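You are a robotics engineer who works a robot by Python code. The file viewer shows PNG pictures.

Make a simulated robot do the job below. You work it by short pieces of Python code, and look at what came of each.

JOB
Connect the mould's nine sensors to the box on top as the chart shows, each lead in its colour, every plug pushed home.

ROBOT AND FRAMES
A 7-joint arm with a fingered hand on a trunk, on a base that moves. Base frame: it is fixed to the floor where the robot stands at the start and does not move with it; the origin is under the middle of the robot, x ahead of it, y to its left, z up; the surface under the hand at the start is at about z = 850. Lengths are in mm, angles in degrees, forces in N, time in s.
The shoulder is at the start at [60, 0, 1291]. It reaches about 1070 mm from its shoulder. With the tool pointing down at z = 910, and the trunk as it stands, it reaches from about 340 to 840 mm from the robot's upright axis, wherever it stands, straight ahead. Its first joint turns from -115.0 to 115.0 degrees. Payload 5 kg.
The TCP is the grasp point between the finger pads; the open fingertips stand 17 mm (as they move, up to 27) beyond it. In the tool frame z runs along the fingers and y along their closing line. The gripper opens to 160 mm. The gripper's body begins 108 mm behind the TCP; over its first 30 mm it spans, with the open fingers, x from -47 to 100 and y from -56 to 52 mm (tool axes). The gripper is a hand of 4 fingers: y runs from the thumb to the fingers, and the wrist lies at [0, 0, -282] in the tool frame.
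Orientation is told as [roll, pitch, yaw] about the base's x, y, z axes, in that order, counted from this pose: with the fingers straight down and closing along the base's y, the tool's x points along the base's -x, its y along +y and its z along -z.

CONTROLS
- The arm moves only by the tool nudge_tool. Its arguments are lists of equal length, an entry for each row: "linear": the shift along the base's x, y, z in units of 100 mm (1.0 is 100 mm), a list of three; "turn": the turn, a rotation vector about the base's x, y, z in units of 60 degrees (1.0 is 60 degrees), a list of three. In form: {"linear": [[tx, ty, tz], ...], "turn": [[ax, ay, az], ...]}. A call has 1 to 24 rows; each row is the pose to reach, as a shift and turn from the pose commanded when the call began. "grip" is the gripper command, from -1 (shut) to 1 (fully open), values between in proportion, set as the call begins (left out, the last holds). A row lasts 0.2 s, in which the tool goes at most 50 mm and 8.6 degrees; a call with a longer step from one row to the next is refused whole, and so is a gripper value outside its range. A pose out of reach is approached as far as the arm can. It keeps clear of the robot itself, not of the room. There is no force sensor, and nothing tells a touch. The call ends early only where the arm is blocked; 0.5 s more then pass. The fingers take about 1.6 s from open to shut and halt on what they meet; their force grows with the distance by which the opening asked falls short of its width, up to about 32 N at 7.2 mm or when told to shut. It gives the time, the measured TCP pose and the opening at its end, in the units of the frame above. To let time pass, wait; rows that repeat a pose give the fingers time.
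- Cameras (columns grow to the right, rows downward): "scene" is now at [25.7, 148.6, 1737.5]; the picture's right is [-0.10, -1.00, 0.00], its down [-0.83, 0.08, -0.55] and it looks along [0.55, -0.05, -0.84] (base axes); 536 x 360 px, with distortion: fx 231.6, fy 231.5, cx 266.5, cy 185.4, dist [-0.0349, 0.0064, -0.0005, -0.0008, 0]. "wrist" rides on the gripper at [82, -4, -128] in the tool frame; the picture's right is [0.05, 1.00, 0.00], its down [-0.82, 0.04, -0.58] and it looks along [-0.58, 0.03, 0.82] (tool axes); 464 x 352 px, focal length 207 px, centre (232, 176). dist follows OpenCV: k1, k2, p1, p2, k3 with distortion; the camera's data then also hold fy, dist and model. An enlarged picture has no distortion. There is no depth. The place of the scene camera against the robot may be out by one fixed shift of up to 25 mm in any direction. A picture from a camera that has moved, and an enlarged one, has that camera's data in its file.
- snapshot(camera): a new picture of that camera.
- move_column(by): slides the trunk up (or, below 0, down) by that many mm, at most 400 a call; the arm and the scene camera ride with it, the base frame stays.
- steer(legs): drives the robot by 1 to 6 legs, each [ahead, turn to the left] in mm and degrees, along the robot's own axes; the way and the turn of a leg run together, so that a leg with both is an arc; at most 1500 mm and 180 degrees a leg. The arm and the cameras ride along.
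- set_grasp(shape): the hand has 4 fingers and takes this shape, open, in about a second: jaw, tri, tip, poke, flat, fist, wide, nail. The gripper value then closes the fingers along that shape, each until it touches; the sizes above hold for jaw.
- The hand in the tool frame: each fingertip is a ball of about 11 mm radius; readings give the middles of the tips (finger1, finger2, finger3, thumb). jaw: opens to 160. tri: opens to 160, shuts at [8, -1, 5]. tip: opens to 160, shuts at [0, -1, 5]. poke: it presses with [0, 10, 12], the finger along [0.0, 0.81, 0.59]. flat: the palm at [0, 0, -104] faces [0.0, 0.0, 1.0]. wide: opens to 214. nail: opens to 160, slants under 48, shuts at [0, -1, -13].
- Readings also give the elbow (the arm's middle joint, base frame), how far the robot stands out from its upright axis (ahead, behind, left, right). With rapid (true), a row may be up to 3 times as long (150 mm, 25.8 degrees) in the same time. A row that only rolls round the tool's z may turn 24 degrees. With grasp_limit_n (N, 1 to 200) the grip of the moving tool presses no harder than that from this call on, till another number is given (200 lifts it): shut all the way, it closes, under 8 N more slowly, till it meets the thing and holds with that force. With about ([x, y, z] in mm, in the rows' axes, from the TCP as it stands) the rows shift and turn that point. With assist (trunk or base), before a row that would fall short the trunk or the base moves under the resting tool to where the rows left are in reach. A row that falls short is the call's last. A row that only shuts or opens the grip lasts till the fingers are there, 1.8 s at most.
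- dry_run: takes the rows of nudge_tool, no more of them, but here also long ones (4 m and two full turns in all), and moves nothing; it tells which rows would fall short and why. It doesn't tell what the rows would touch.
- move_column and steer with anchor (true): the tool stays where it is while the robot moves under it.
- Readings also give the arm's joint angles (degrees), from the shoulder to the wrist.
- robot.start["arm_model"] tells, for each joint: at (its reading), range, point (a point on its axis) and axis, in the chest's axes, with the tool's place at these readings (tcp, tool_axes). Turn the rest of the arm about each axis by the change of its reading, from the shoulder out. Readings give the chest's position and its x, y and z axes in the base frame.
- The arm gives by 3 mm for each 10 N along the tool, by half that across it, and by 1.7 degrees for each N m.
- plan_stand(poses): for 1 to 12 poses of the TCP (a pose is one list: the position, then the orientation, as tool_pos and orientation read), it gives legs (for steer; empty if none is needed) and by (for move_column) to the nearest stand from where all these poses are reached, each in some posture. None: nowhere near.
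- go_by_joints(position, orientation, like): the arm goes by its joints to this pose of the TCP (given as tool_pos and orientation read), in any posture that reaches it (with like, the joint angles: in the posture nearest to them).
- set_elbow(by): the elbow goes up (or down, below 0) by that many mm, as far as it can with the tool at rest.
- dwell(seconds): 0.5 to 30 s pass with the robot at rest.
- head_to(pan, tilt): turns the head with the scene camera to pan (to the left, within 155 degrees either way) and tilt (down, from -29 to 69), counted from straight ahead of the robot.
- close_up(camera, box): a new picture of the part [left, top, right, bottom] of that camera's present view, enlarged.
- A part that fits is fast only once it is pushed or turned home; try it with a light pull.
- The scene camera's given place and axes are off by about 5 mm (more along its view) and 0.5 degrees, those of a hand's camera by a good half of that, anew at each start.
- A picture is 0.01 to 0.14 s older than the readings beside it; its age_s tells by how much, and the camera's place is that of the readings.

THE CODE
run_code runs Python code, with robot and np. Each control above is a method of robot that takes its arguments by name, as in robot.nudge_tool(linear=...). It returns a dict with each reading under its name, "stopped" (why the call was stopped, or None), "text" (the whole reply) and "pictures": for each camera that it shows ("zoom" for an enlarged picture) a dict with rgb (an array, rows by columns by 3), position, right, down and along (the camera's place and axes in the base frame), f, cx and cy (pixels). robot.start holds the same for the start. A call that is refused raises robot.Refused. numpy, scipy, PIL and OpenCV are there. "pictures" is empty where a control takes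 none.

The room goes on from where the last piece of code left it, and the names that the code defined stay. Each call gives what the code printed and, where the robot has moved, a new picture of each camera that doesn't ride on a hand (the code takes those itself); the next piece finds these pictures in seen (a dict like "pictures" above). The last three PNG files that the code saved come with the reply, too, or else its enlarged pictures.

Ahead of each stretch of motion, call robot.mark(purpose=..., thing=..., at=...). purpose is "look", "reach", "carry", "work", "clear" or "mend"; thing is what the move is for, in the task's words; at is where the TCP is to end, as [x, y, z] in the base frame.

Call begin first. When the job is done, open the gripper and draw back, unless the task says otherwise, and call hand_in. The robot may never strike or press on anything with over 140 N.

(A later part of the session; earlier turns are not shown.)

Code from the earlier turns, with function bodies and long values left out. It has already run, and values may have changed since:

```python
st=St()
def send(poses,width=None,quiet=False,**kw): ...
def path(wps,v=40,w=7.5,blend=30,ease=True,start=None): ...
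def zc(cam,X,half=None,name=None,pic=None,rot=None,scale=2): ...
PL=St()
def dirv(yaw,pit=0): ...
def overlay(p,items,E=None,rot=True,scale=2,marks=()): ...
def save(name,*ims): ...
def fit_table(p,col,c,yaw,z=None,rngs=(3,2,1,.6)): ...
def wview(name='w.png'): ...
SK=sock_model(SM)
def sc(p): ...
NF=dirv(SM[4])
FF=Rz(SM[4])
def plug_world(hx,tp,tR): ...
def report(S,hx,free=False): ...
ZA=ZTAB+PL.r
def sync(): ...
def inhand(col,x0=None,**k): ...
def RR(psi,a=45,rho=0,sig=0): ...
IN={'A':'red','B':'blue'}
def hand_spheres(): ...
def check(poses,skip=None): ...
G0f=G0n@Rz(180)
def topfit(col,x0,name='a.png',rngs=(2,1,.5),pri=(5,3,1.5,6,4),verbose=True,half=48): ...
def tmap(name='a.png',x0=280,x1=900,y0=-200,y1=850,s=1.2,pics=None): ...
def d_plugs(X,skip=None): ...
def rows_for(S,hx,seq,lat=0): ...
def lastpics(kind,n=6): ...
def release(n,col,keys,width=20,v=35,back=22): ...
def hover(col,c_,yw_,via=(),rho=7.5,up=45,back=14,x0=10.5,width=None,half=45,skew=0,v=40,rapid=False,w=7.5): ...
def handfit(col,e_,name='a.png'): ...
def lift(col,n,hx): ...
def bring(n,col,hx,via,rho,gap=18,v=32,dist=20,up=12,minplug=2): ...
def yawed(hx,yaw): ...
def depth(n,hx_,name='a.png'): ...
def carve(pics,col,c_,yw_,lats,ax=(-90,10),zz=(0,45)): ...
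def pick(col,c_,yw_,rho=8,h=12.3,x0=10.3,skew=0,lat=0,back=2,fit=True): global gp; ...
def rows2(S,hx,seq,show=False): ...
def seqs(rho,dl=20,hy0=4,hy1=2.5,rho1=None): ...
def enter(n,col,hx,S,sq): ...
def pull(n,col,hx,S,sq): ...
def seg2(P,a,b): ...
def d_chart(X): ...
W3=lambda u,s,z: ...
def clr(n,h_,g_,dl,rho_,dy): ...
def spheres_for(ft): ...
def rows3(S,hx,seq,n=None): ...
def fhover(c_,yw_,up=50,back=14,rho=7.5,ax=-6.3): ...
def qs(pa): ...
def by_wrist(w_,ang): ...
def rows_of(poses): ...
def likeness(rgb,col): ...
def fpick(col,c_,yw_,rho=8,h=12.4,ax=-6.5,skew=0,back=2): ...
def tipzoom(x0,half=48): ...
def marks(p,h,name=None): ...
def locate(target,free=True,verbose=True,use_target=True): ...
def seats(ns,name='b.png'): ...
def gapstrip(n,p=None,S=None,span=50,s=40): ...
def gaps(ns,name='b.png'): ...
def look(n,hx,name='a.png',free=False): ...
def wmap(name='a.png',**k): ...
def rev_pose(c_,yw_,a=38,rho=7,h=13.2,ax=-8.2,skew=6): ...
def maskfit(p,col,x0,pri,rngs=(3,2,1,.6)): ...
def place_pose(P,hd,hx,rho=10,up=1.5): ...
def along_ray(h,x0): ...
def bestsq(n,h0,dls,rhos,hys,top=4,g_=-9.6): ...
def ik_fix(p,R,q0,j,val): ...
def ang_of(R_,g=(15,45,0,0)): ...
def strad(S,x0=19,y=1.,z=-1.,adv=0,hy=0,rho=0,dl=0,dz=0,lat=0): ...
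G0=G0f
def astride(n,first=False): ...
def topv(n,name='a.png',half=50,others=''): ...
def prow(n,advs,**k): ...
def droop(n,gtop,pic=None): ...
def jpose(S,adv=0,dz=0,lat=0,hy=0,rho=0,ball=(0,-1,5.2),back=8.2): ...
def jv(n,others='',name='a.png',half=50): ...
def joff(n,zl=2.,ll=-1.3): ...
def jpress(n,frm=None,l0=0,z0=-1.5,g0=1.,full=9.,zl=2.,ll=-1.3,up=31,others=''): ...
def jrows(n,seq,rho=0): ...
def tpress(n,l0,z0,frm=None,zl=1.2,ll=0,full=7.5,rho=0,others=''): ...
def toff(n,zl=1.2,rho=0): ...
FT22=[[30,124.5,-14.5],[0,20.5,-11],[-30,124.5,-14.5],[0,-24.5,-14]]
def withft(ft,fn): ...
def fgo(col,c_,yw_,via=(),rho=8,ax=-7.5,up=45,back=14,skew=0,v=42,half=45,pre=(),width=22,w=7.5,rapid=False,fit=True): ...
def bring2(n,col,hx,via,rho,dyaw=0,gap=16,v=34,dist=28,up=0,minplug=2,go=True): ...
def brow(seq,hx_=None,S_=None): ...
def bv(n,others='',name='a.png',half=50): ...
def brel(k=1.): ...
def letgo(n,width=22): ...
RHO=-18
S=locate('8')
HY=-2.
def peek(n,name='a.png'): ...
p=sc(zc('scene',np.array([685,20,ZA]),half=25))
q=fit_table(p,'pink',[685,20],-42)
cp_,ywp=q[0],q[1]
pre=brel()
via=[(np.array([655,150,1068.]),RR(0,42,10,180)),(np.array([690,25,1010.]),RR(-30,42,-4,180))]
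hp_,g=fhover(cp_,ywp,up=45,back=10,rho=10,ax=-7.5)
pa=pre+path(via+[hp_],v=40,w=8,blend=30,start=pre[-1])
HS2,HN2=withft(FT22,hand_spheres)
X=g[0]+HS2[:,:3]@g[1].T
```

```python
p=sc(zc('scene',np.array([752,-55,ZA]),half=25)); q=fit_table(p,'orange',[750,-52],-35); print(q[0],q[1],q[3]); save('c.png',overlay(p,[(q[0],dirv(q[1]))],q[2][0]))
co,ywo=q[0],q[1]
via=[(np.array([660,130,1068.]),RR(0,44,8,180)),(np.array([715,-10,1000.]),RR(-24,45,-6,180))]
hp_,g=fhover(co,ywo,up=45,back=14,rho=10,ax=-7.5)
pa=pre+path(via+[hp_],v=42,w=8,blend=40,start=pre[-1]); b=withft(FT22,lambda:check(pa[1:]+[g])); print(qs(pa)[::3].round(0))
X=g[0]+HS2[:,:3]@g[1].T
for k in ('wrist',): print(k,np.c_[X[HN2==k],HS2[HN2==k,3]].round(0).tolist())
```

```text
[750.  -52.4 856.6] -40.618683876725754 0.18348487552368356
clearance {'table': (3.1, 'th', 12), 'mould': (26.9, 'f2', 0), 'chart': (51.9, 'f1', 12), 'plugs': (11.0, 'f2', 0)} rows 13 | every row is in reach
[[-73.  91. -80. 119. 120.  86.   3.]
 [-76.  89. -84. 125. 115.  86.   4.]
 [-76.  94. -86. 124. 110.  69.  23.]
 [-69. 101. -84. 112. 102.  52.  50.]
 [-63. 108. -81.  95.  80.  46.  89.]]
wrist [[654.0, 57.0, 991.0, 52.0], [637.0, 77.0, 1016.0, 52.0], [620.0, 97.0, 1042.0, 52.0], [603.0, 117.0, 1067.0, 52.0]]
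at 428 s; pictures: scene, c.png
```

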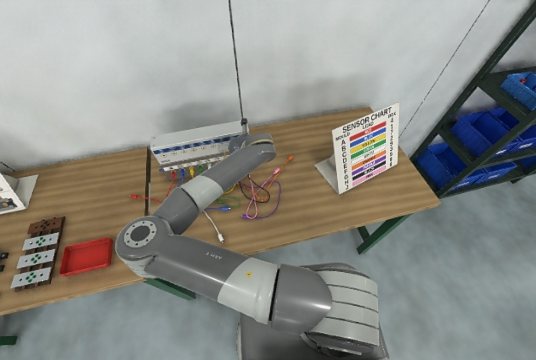

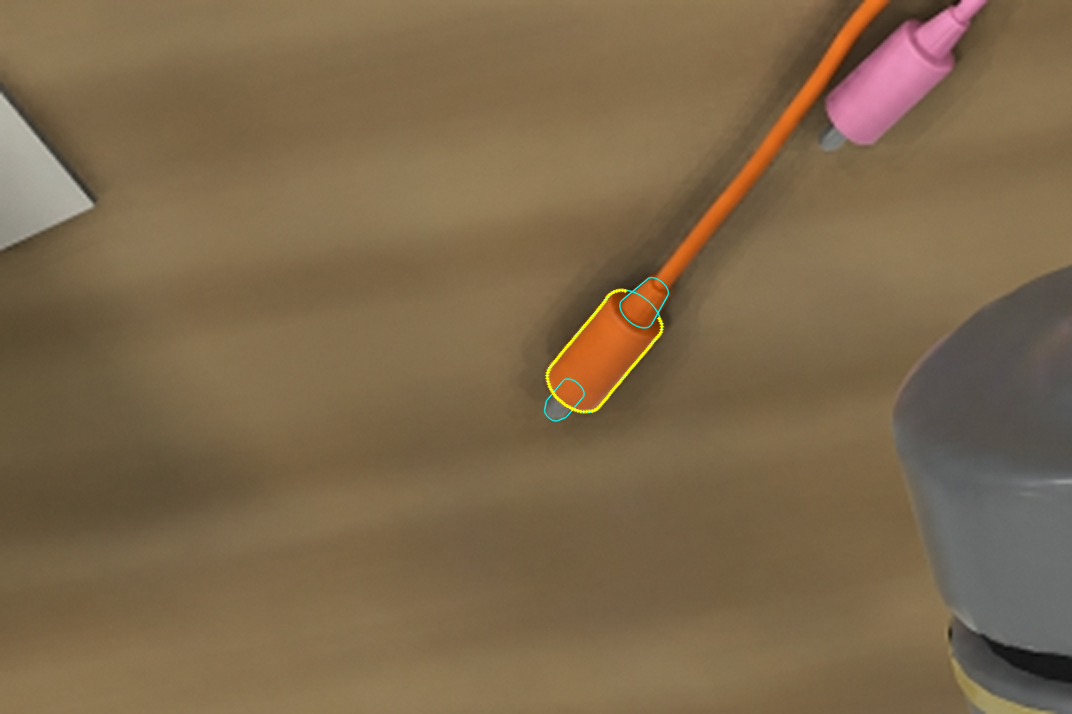

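```python
letgo('8',width=20); locate('8',verbose=False); gaps('78HJ')
co,ywo=fgo('orange',co,ywo,via,rho=10,v=42,w=8,width=23)
```

```text
gaps (mm, view from the axis) {'7': (0.5, 68), '8': (0.72, 66), 'H': (0.72, 74), 'J': (0.67, 74)}
clearance {'table': (3.1, 'th', 10), 'mould': (34.2, 'th', 5), 'chart': (51.9, 'f1', 10), 'plugs': (40.0, 'th', 0)} rows 11 | every row is in reach
22.2 [-61.8, 102.6, -75.3, 95.0, 75.7, 38.1, 91.9] [270.1, 312.5, 1199.3]
orange at [750.6 -51.9 856.6] -40.7 moved [0.1 0.7 0. ] res 0.56 103 | free [-1.2  0.5  3.1] -41.1 0.16
at 433 s; pictures: scene, b.png, w.png, a.png
```

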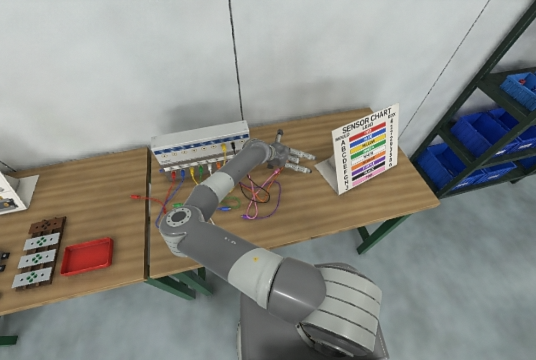

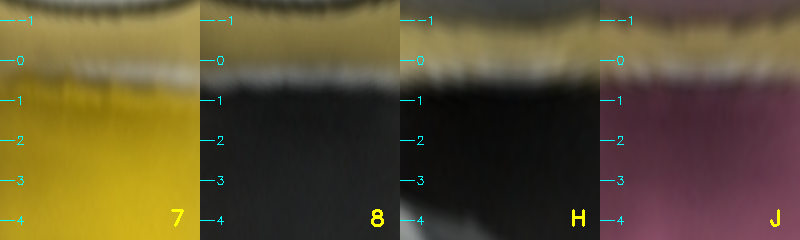

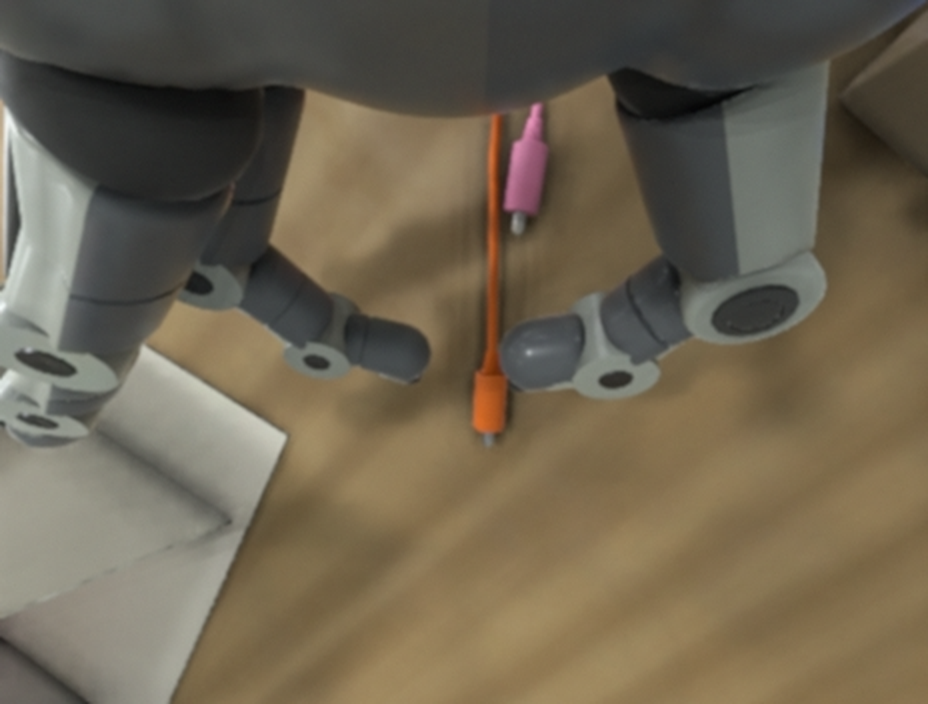

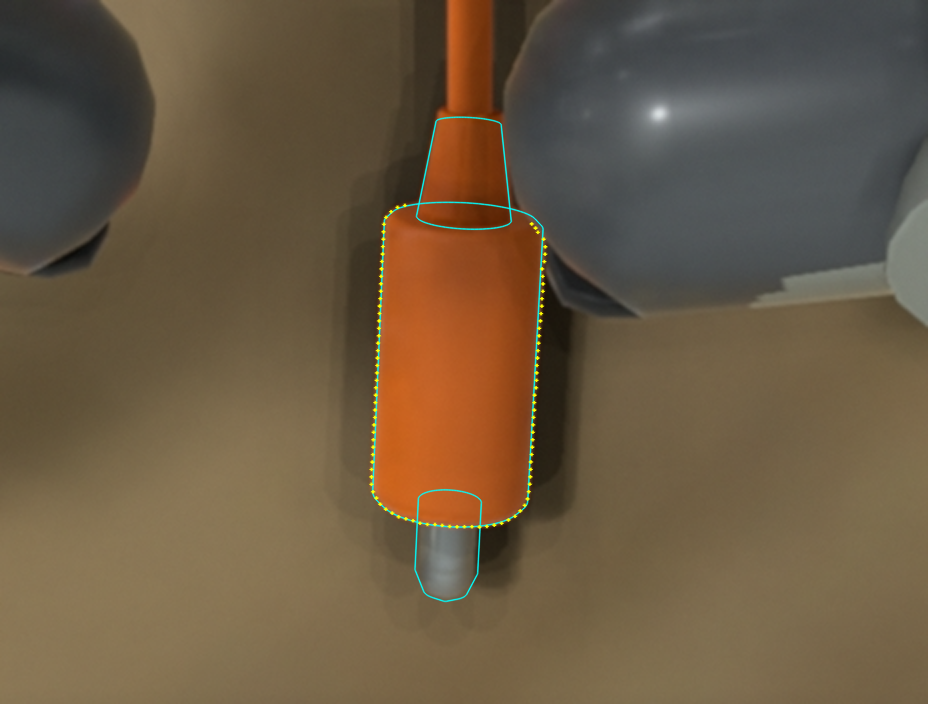

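```python
hx=fpick('orange',co,ywo,rho=10,h=12.3,ax=-7.5)
if abs(hx[3])<5 and 8<hx[0]<12.5: hx=lift('orange','3',hx)
```

```text
clearance {'table': (0.9, 'th', 5), 'mould': (45.6, 'th', 0), 'chart': (50.3, 'f1', 5), 'plugs': (60.3, 'arm', 5)} rows 6 | every row is in reach
off [-0.4  0.9  2.3] rot [-0.23, -0.14, -0.02]
tips [[0.6, -119.4, 63.4], [-17.9, -22.2, 22.4], [-41.8, -126.5, 21.8], [-20.6, 23.3, 16.0]]
off [-0.4 -0.9  2.4] rot [-0.37, 0.02, -0.03]
tips [[7.9, -110.1, 53.7], [-17.6, -15.1, 20.2], [-34.0, -116.0, 11.7], [-20.6, 14.9, 16.5]]
w 6.5
expected [ 9.9  4.2 -0.4 -0.   0.2]
top fit [10.04, 2.8, 0.24, -0.06, 0.07, 0.62] sd [0.35, 0.03, 0.97, 0.19, 0.9, 0.32] res 0.18 121
w 2.8 [[29.9, 93.0, 5.2], [0.4, 12.2, -10.8], [-29.6, 92.8, 4.7], [-0.3, -17.9, -12.6]]
top fit [9.94, 3.0, 1.54, -1.67, -1.66, 0.07] sd [0.33, 0.03, 0.91, 0.19, 1.19, 0.28] res 0.16 118
at 438 s; pictures: scene, b.png, a.png
```

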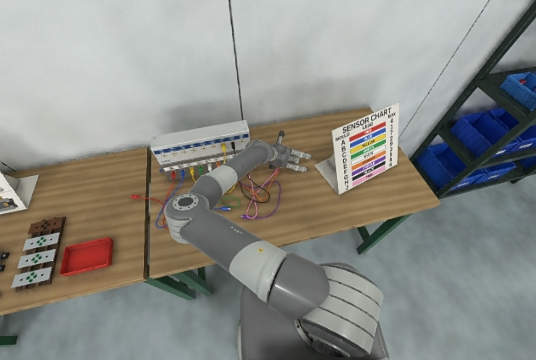

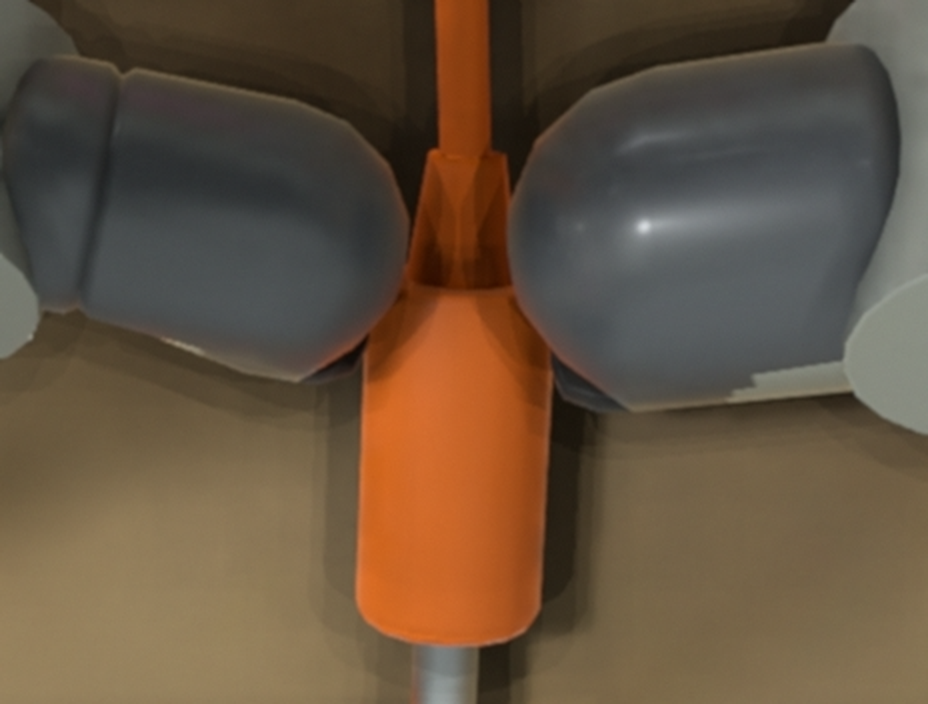

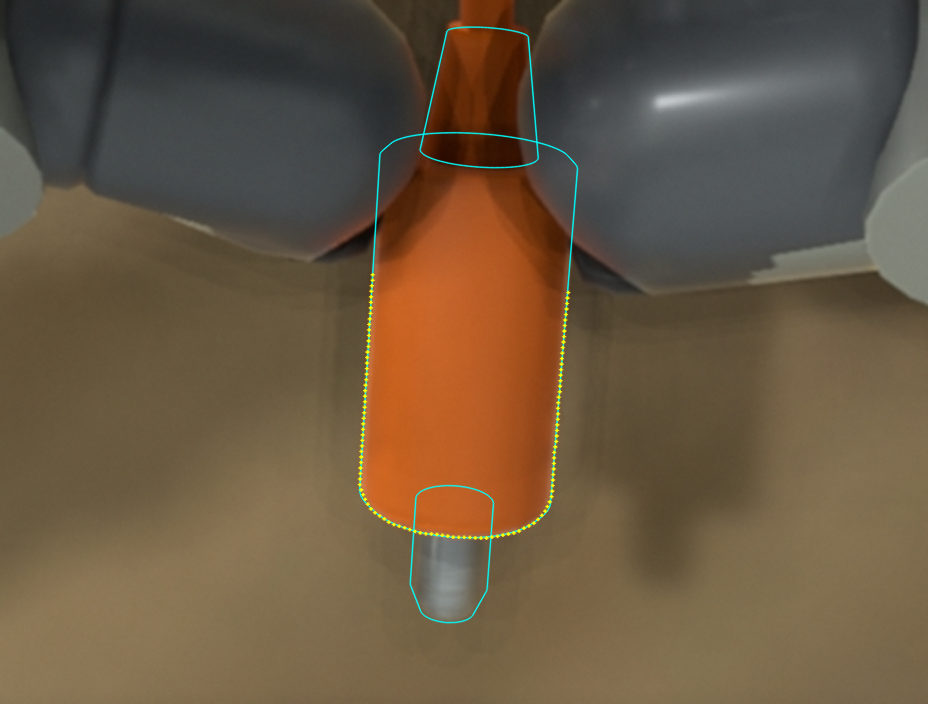

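```python
hx=np.array([10.7,2.95,-.9,-1.7,-.4]); RHO=36
via=[([640,-75,925],RR(-45,45,-10,180)),([500,-30,925],RR(-55,45,-12,180)),([455,130,940],RR(-48,45,-18,180)),([500,300,995],RR(-20,45,-28,180))]
pa=bring2('3','orange',hx,via,RHO,v=42,dist=40,go=False); print(qs(pa)[::3].round(0))
```

```text
clearance {'table': (18.2, 'f3', 0), 'mould': (16.8, 'f1', 20), 'chart': (50.0, 'f1', 2), 'plugs': (69.7, 'f3', 20)} rows 21 | every row is in reach
[-96.  86. -72.  90.  27.  35.  97.]
[[ -59.   97.  -69.   95.   73.   30.   94.]
 [ -69.   90.  -66.  115.   78.   27.   90.]
 [ -87.   93.  -65.  125.   63.   38.  110.]
 [-102.   94.  -68.  120.   45.   53.  123.]
 [-108.   92.  -72.  111.   32.   59.  121.]
 [-108.   90.  -74.  101.   26.   55.  112.]
 [-103.   86.  -72.   96.   28.   38.  100.]]
at 438 s; pictures: scene
```

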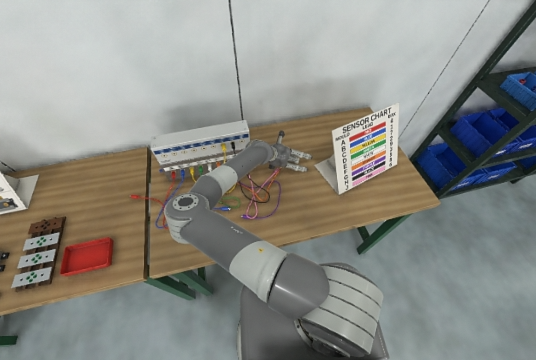

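```python
def carry(n,col,pa):
    global hx,S
    robot.mark(purpose='carry',thing=f'{col} plug to box socket {n}',at=list(map(float,pa[-1][0])))
    r=send(pa,quiet=True); print('w',r['width'],r['fingertips'],r['joint angles'])
    h=topfit(col,hx,half=58,pri=(5,3,.25,6,.5)) if G0 is G0f else inhand(col,hx); S=locate(n); report(S,h,True); sync(); wview()
    tmap('c.png',280,860,-220,760,1.1); return h
h2=carry('3','orange',pa)
```

```text
w 2.2 [[29.4, 93.9, 4.4], [0.4, 12.2, -10.8], [-29.7, 93.7, 5.0], [-0.3, -17.9, -12.6]] [-93.9, 80.2, -66.6, 89.6, 14.3, 32.5, 106.5]
top fit [10.84, 3.01, -0.89, -1.79, -0.49, 0.04] sd [0.13, 0.03, 0.34, 0.25, 0.64, 0.14] res 0.35 120
socket 3 shift [-0.6, -0.4, -0.27, -0.03, -0.18, 0.06] sd [0.04, 0.04, 0.06] {'A': (29, [-0.6, -1.3]), '1': (48, [-0.5, -1.3]), 'B': (24, [-0.7, -1.1]), '2': (48, [-0.8, -1.2]), 'C': (19, [-0.8, -1.0]), '3': (48, [-1.0, -1.1]), 'D': (17, [-0.9, -0.9]), '6': (27, [-1.3, -0.7]), '7': (31, [-1.9, -0.8]), '8': (11, [-2.1, -0.7])}
tip-socket (in,left,up) [-15.7   1.8   0.5] yaw -0.1 pitch -0.1 give [-0.8  0.7  0.6] [0.02, 0.08, 0.02] w 2.2
at 442 s; pictures: scene, a.png, w.png, c.png
```

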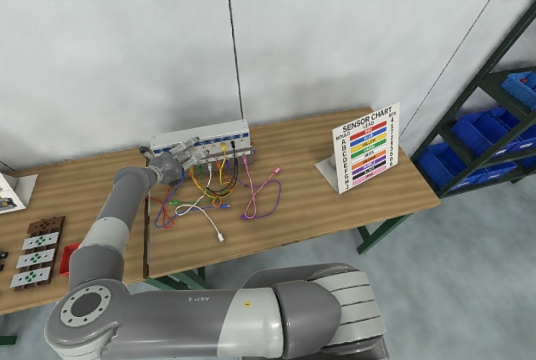

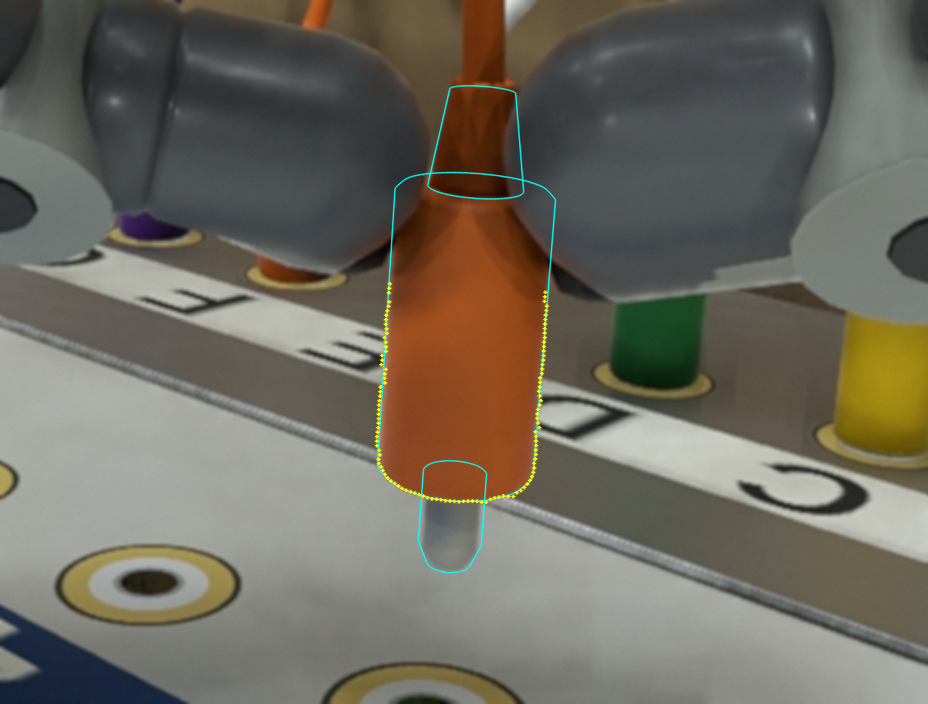

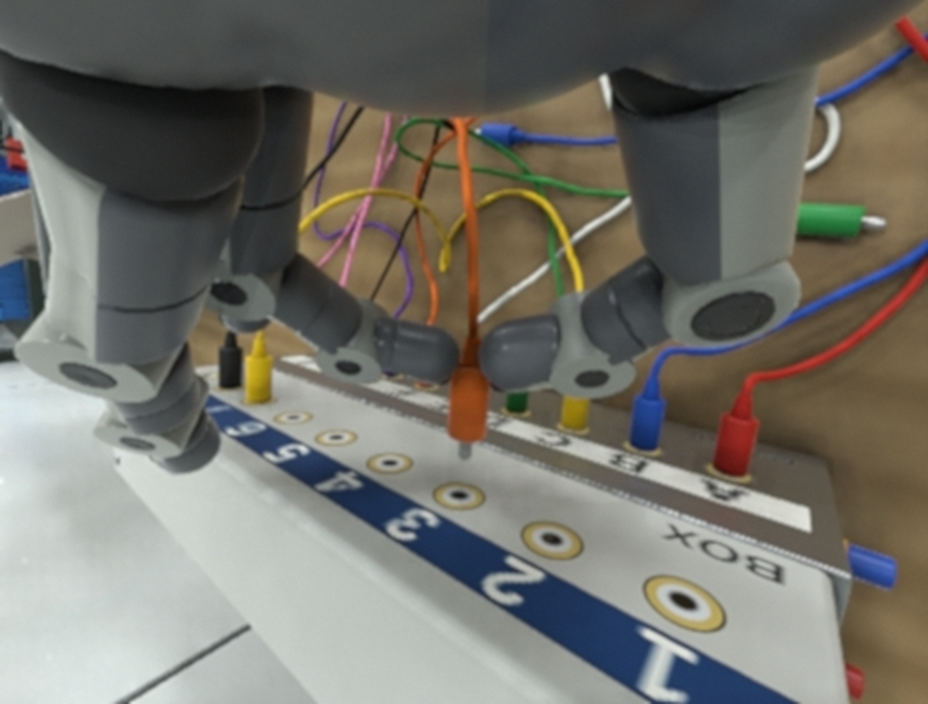

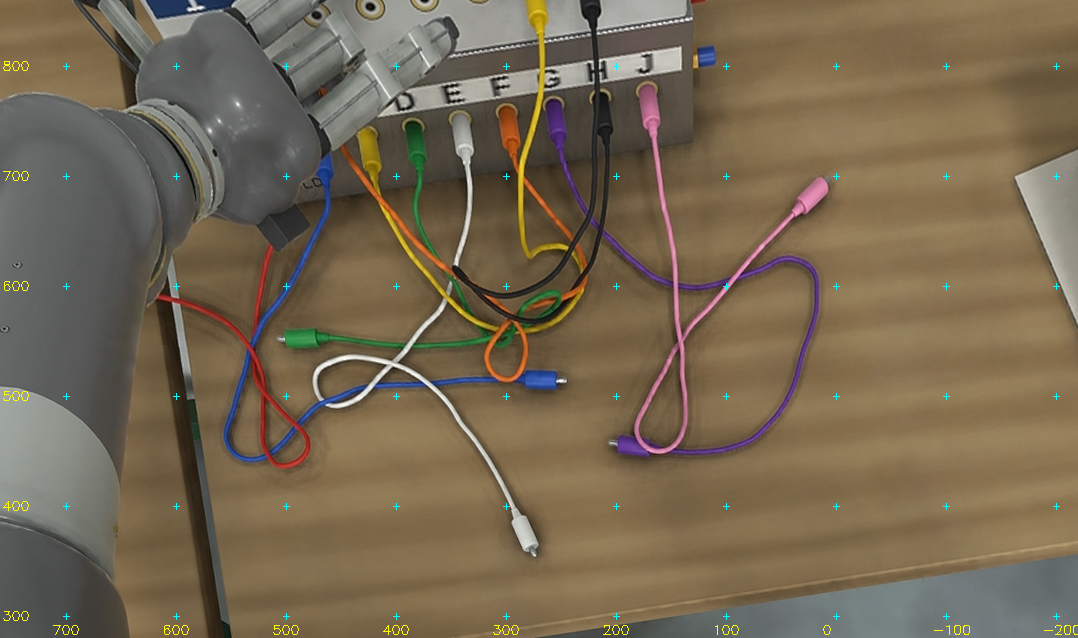

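```python
hx=h2.copy(); HY=hx[3]*.8
robot.mark(purpose='work',thing='push orange plug into box socket 3',at=list(map(float,SK['3']-NF*25)))
send(brow([(g_,0,HY,RHO,0,None,0) for g_ in (8,2.5,0,-3.2)]),quiet=True); peek('3')
```

```text
tip-socket [ 2.5 -0.6  0.3] give [-1.   0.1  0.4] w 2.7
at 444 s; pictures: scene, a.png
```

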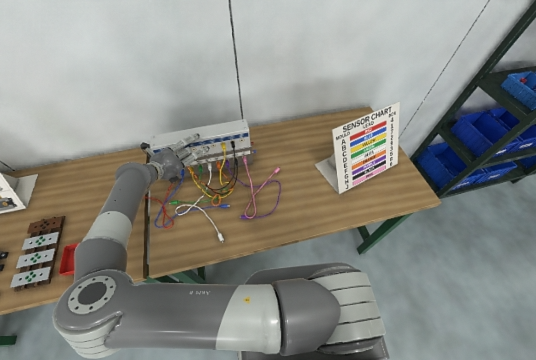

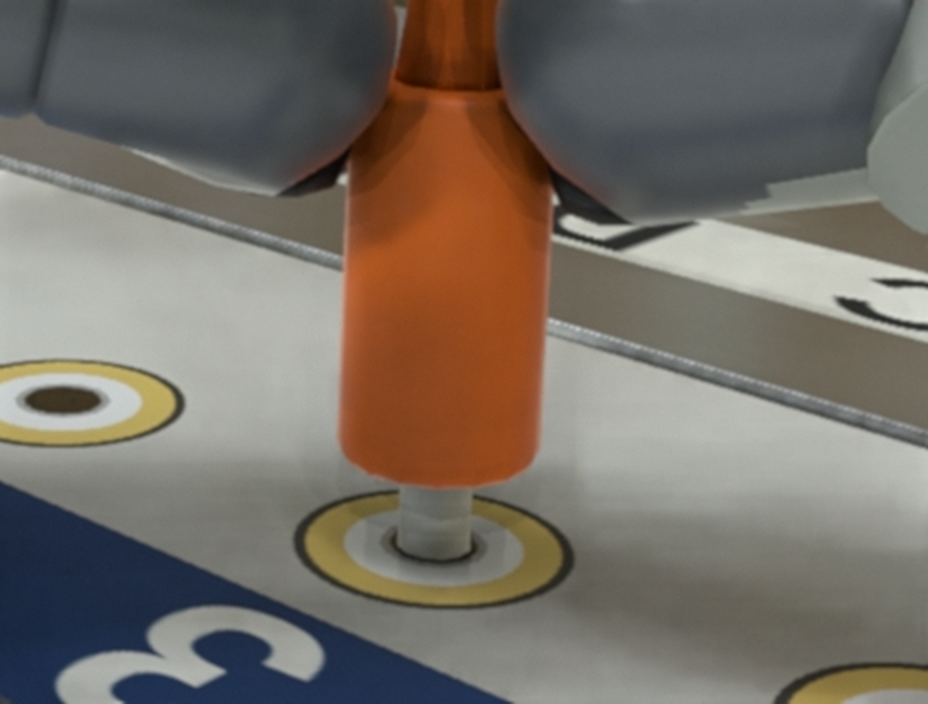

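```python
def home(n,others='',dz=1.,lat=-.4,full=-16.5,dl=0,hy=None,py=None):
    hy=HY if hy is None else hy
    send(brow([(g_,dl,hy,RHO,dz*k,py,lat*k) for g_,k in ((-6,.3),(-9.5,.55),(-13,.8),(full,1))]),quiet=True); bv(n,others)
    st.stop=full-((st.tp-st.p-st.dp)@FF)[0]; print('stop at',round(st.stop,1))
def tug(n,others='',dz=1.,lat=-.4,by=1.,dl=0,hy=None,py=None):
    hy=HY if hy is None else hy
    robot.mark(purpose='work',thing=f'light pull on {IN[n]} plug in box socket {n}',at=list(map(float,SK[n]-NF*26)))
    send(brow([(st.stop-2.5,dl,hy,RHO,dz*.7,py,lat*.6),(st.stop+by,dl,hy,RHO,dz*.5,py,lat*.3)]),quiet=True); bv(n,others,name=None)
home('3'); 
```

```text
nails from socket [-23.8   1.1   0.9] depth 10.0 give [-6.6  0.9 -0.5] w 2.7
gaps (mm, view from the axis) {'3': (0.32, 69)}
stop at -9.9
at 445 s; pictures: scene, b.png, a.png
```

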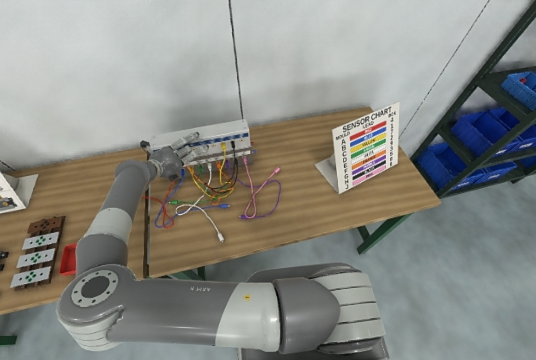

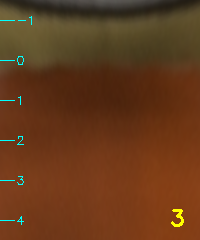

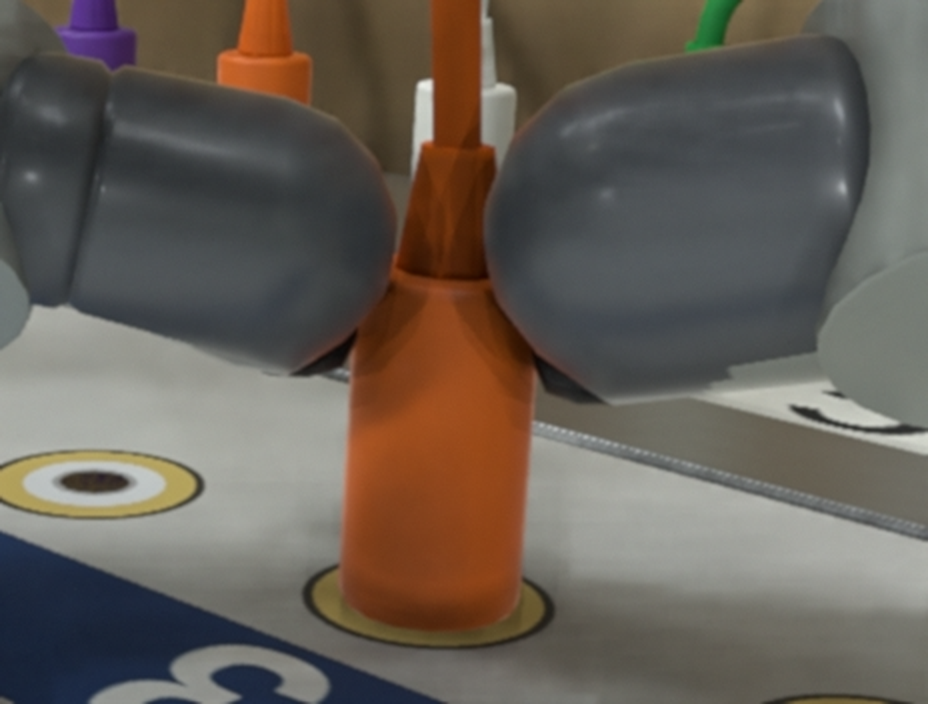

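```python
tug('3')
p=sc(zc('scene',np.array([680,22,ZA]),half=25)); q=fit_table(p,'pink',[680,22],-47); print(q[0],q[1],q[3]); cp_,ywp=q[0],q[1]
letgo('3',width=20); locate('3',verbose=False); gaps('3ABCD78')
via=[(np.array([605,370,1085.]),RR(6,45,-24,180)),(np.array([630,150,1085.]),RR(-15,45,-12,180)),(np.array([672,30,1000.]),RR(-40,45,-10,180))]
cp_,ywp=fgo('pink',cp_,ywp,via,rho=10,v=45,w=8,width=23,back=8)
```

```text
nails from socket [-24.1   0.5   0.9] depth 9.7 give [ 0.8 -0.3  1. ] w 2.1
gaps (mm, view from the axis) {'3': (0.47, 68)}
[679.4  22.7 856.6] -45.527167145306066 0.09481007612075147
gaps (mm, view from the axis) {'3': (0.55, 66), 'A': (0.7, 73), 'B': (0.5, 73), 'C': (0.85, 74), 'D': (0.52, 75), '7': (0.42, 75), '8': (0.52, 77)}
clearance {'table': (3.1, 'th', 14), 'mould': (24.3, 'th', 14), 'chart': (124.4, 'f1', 11), 'plugs': (29.1, 'th', 13)} rows 15 | every row is in reach
22.9 [-67.9, 86.0, -60.7, 100.4, 39.0, 27.3, 128.8] [239.8, 348.1, 1297.3]
pink at [680.1  22.4 856.6] -45.5 moved [0.7 0.3 0. ] res 0.44 95 | free [-0.7  0.3  2.2] -45.8 0.16
at 451 s; pictures: scene, b.png, w.png, a.png
```

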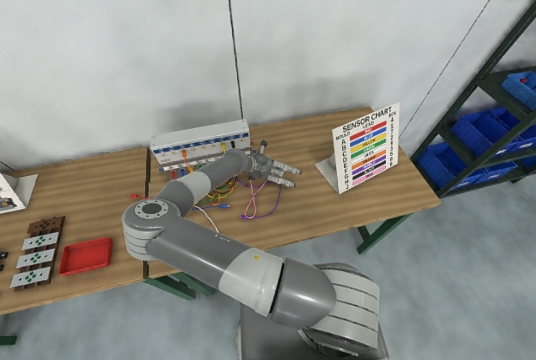

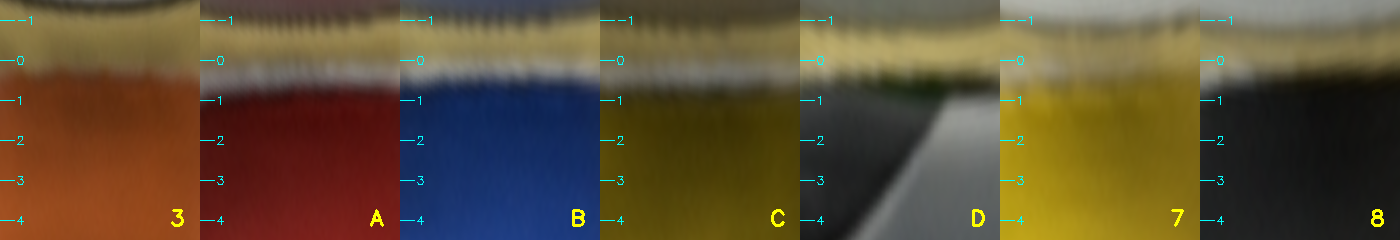

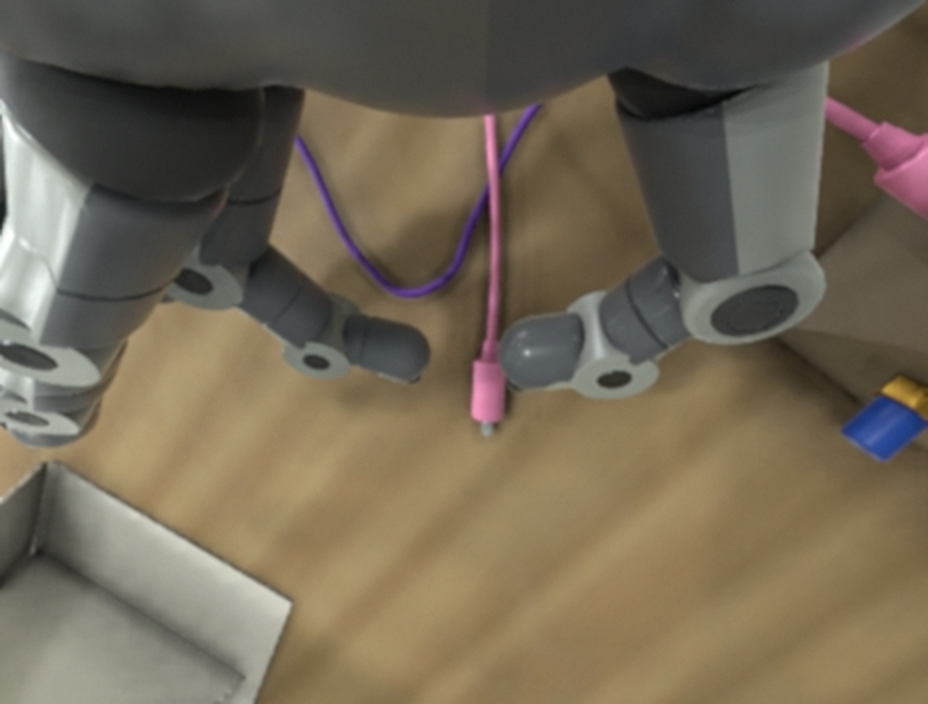

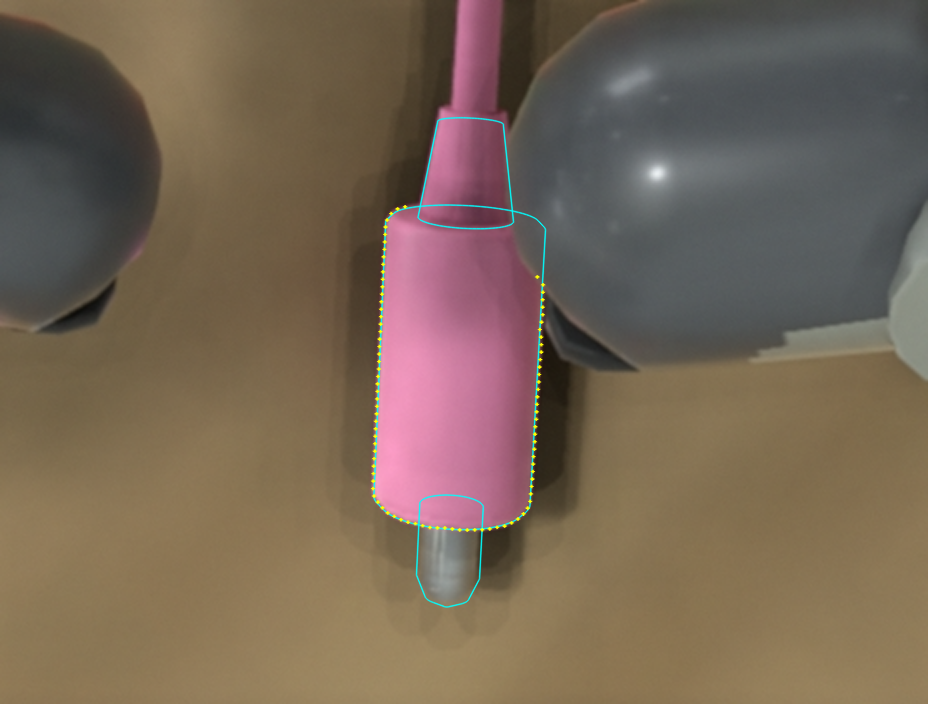

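```python
hx=fpick('pink',cp_,ywp,rho=10,h=12.3,ax=-7.5)
if abs(hx[3])<5 and 8<hx[0]<12.5: hx=lift('pink','6',hx)
```

```text
clearance {'table': (1.3, 'th', 4), 'mould': (24.2, 'th', 4), 'chart': (134.6, 'f1', 4), 'plugs': (28.6, 'th', 0)} rows 5 | every row is in reach
off [-0.1  1.2  1.5] rot [0.08, -0.09, 0.12]
tips [[0.9, -119.4, 62.8], [-18.2, -22.9, 22.0], [-40.5, -124.6, 19.5], [-19.6, 23.0, 15.2]]
off [-0.9 -0.5  2.5] rot [-0.55, -0.04, 0.11]
tips [[12.4, -100.2, 48.0], [-18.6, -14.4, 20.3], [-32.4, -114.0, 10.3], [-20.1, 16.0, 17.0]]
w 6.1
expected [10.6  4.2 -1.1 -0.  -0. ]
top fit [9.76, 2.79, 0.02, -1.1, -1.71, 0.56] sd [0.4, 0.03, 1.12, 0.2, 1.07, 0.37] res 0.12 118
w 2.1 [[30.6, 94.7, 4.5], [0.1, 11.0, -11.7], [-29.6, 96.5, 4.4], [-0.4, -16.7, -11.8]]
top fit [10.19, 2.58, -0.41, -8.98, -1.46, -0.03] sd [0.33, 0.03, 0.91, 0.2, 1.19, 0.27] res 0.11 117
at 455 s; pictures: scene, b.png, a.png
```

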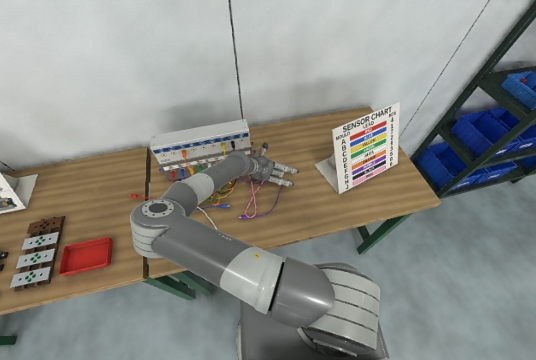

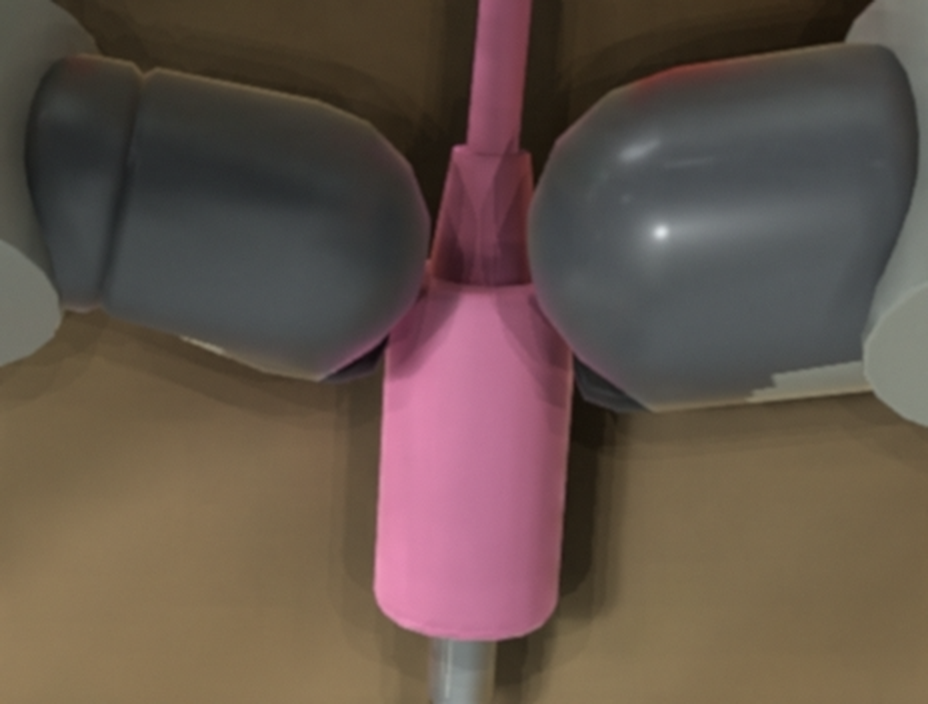

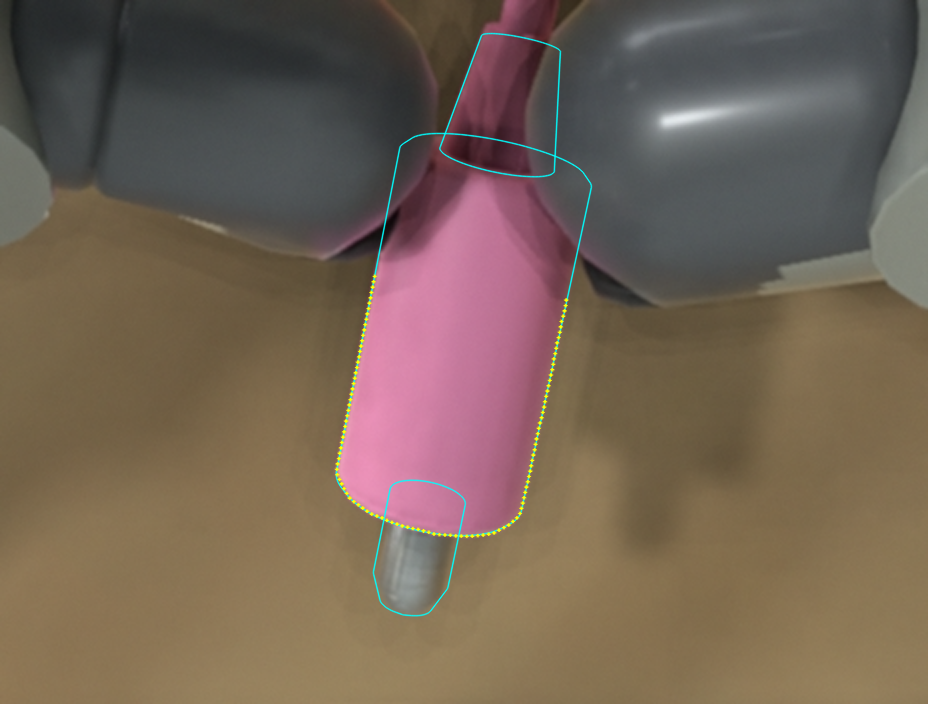

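```python
hx=np.array([10.4,2.55,-1.0,-9.,-.6]); RHO=38
HS_,HN_=hand_spheres()
for rho_ in (30,34,38,42):
    print(rho_,[clr('6',yawed(hx,hy),g_,0,rho_,0) for hy,g_ in ((-9,-3),(-3,-9.6))])
via=[([620,20,935],RR(-38,45,-12,180)),([540,110,985],RR(-15,45,-22,180)),([545,240,1030],RR(10,45,-34,180))]
pa=bring2('6','pink',hx,via,RHO,dyaw=2,v=40,dist=45,up=3,go=False)
```

```text
30 [{'f1': 46.4, 'f2': 16.2, 'f3': 19.2, 'th': 36.2, 'm': -0.6, 't': 156.0}, {'f1': 47.7, 'f2': 15.3, 'f3': 19.3, 'th': 35.6, 'm': 1.1, 't': 155.1}]
34 [{'f1': 51.9, 'f2': 17.9, 'f3': 24.0, 'th': 36.3, 'm': 4.2, 't': 153.4}, {'f1': 53.3, 'f2': 17.1, 'f3': 24.0, 'th': 35.7, 'm': 6.1, 't': 152.3}]
38 [{'f1': 57.4, 'f2': 19.7, 'f3': 29.2, 'th': 36.4, 'm': 8.7, 't': 150.8}, {'f1': 58.8, 'f2': 18.8, 'f3': 29.1, 'th': 35.7, 'm': 10.8, 't': 149.6}]
42 [{'f1': 61.0, 'f2': 21.4, 'f3': 34.5, 'th': 36.3, 'm': 12.8, 't': 148.2}, {'f1': 63.8, 'f2': 20.6, 'f3': 34.4, 'th': 35.6, 'm': 15.1, 't': 146.9}]
clearance {'table': (23.3, 'f3', 0), 'mould': (11.1, 'f1', 12), 'chart': (135.8, 'f1', 1), 'plugs': (29.4, 'f2', 12)} rows 13 | every row is in reach
[-87.  69. -60. 106.  18.  12.  96.]
at 455 s; pictures: scene
```

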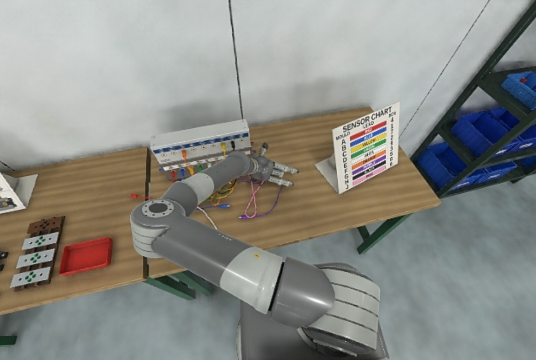

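```python
h2=carry('6','pink',pa)
```

```text
w 0.2 [[30.6, 94.7, 4.5], [-0.2, 12.7, -8.8], [-30.7, 95.3, 4.7], [-0.6, -15.7, -14.0]] [-87.3, 69.0, -60.2, 106.1, 15.9, 11.3, 98.7]
top fit [10.97, 2.92, -1.01, 4.94, -1.06, -0.02] sd [0.13, 0.03, 0.34, 0.24, 0.7, 0.14] res 0.24 121
socket 6 shift [0.56, -0.64, -0.86, -0.22, 0.03, -0.0] sd [0.04, 0.04, 0.06] {'C': (36, [-1.2, -0.0]), 'D': (28, [-1.0, 0.0]), '4': (48, [-0.5, -0.3]), 'E': (24, [-0.8, 0.1]), '5': (48, [-0.3, -0.2]), 'F': (19, [-0.6, 0.2]), '6': (48, [-0.0, -0.1]), 'G': (19, [-0.4, 0.3]), '7': (52, [0.1, 0.0]), '8': (48, [0.3, 0.1]), '9': (22, [1.1, 0.6])}
tip-socket (in,left,up) [-17.    6.2  -2.6] yaw 8.8 pitch -8.8 give [-0.7  0.1  0.7] [-0.06, -0.14, 0.0] w 0.2
at 459 s; pictures: scene, a.png, w.png, c.png
```

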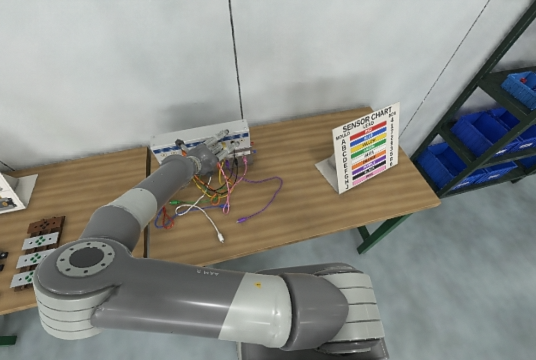

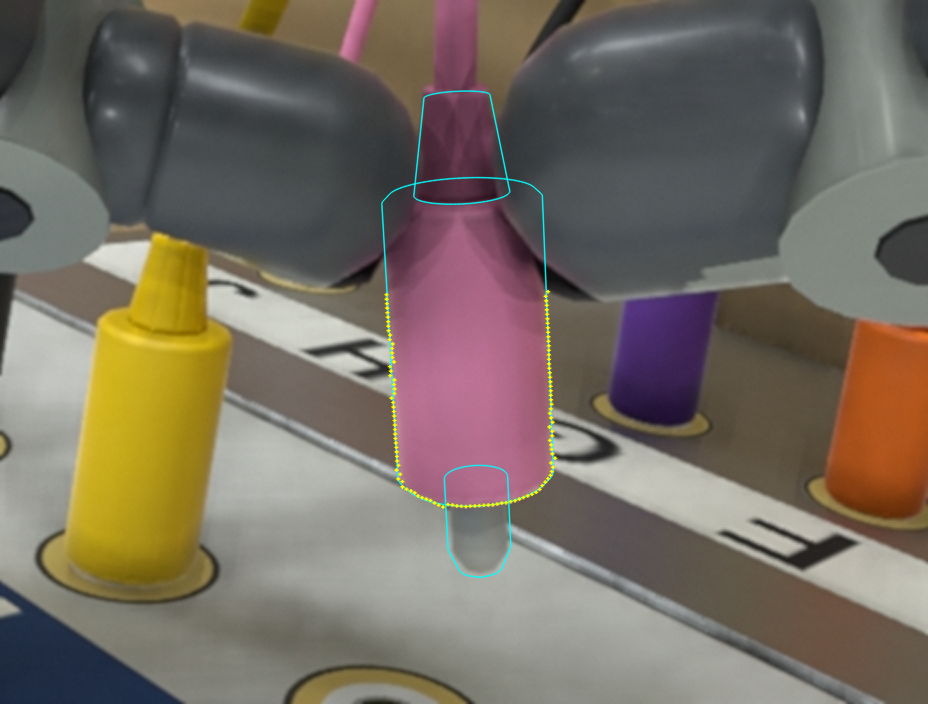

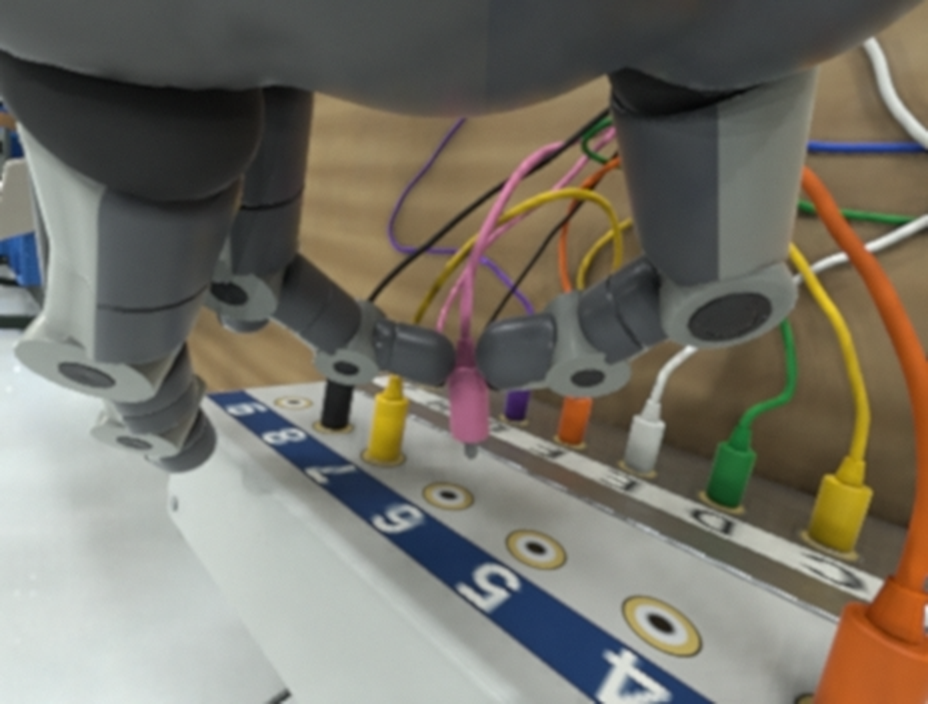

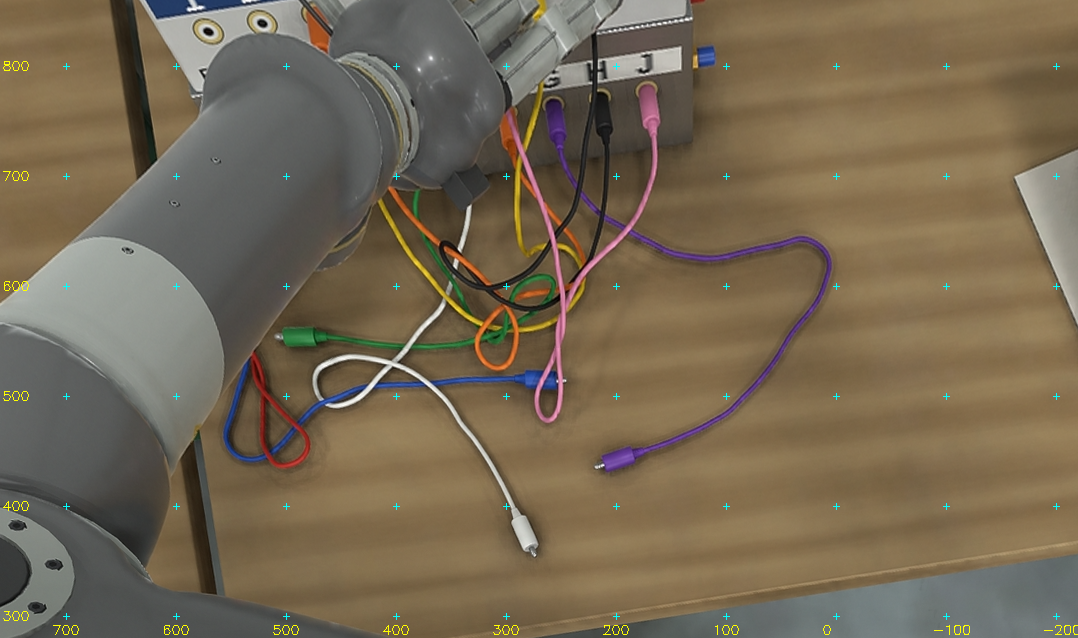

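```python
h3=topfit('pink',h2,half=48,pri=(5,3,2,6,3)); o=marks(tipzoom(h2),h2,name='c.png')
p=sc(zc('scene',st.p+NF*10,half=22)); tip,d_=plug_world(h2,st.tp,st.tR); save('b.png',overlay(p,[(tip-d_*(PL.L/2+PL.pin),d_)],None))
```

```text
top fit [11.01, 2.92, -1.08, 4.95, -3.11, -0.01] sd [0.35, 0.02, 0.96, 0.19, 1.19, 0.28] res 0.27 121
along [-3.29, 24.59, 30.92] len 27.88 34.21 across mid [0.18, 0.15, 0.31] width [14.24, 13.75, 4.86]
at 459 s; pictures: a.png, c.png, b.png
```

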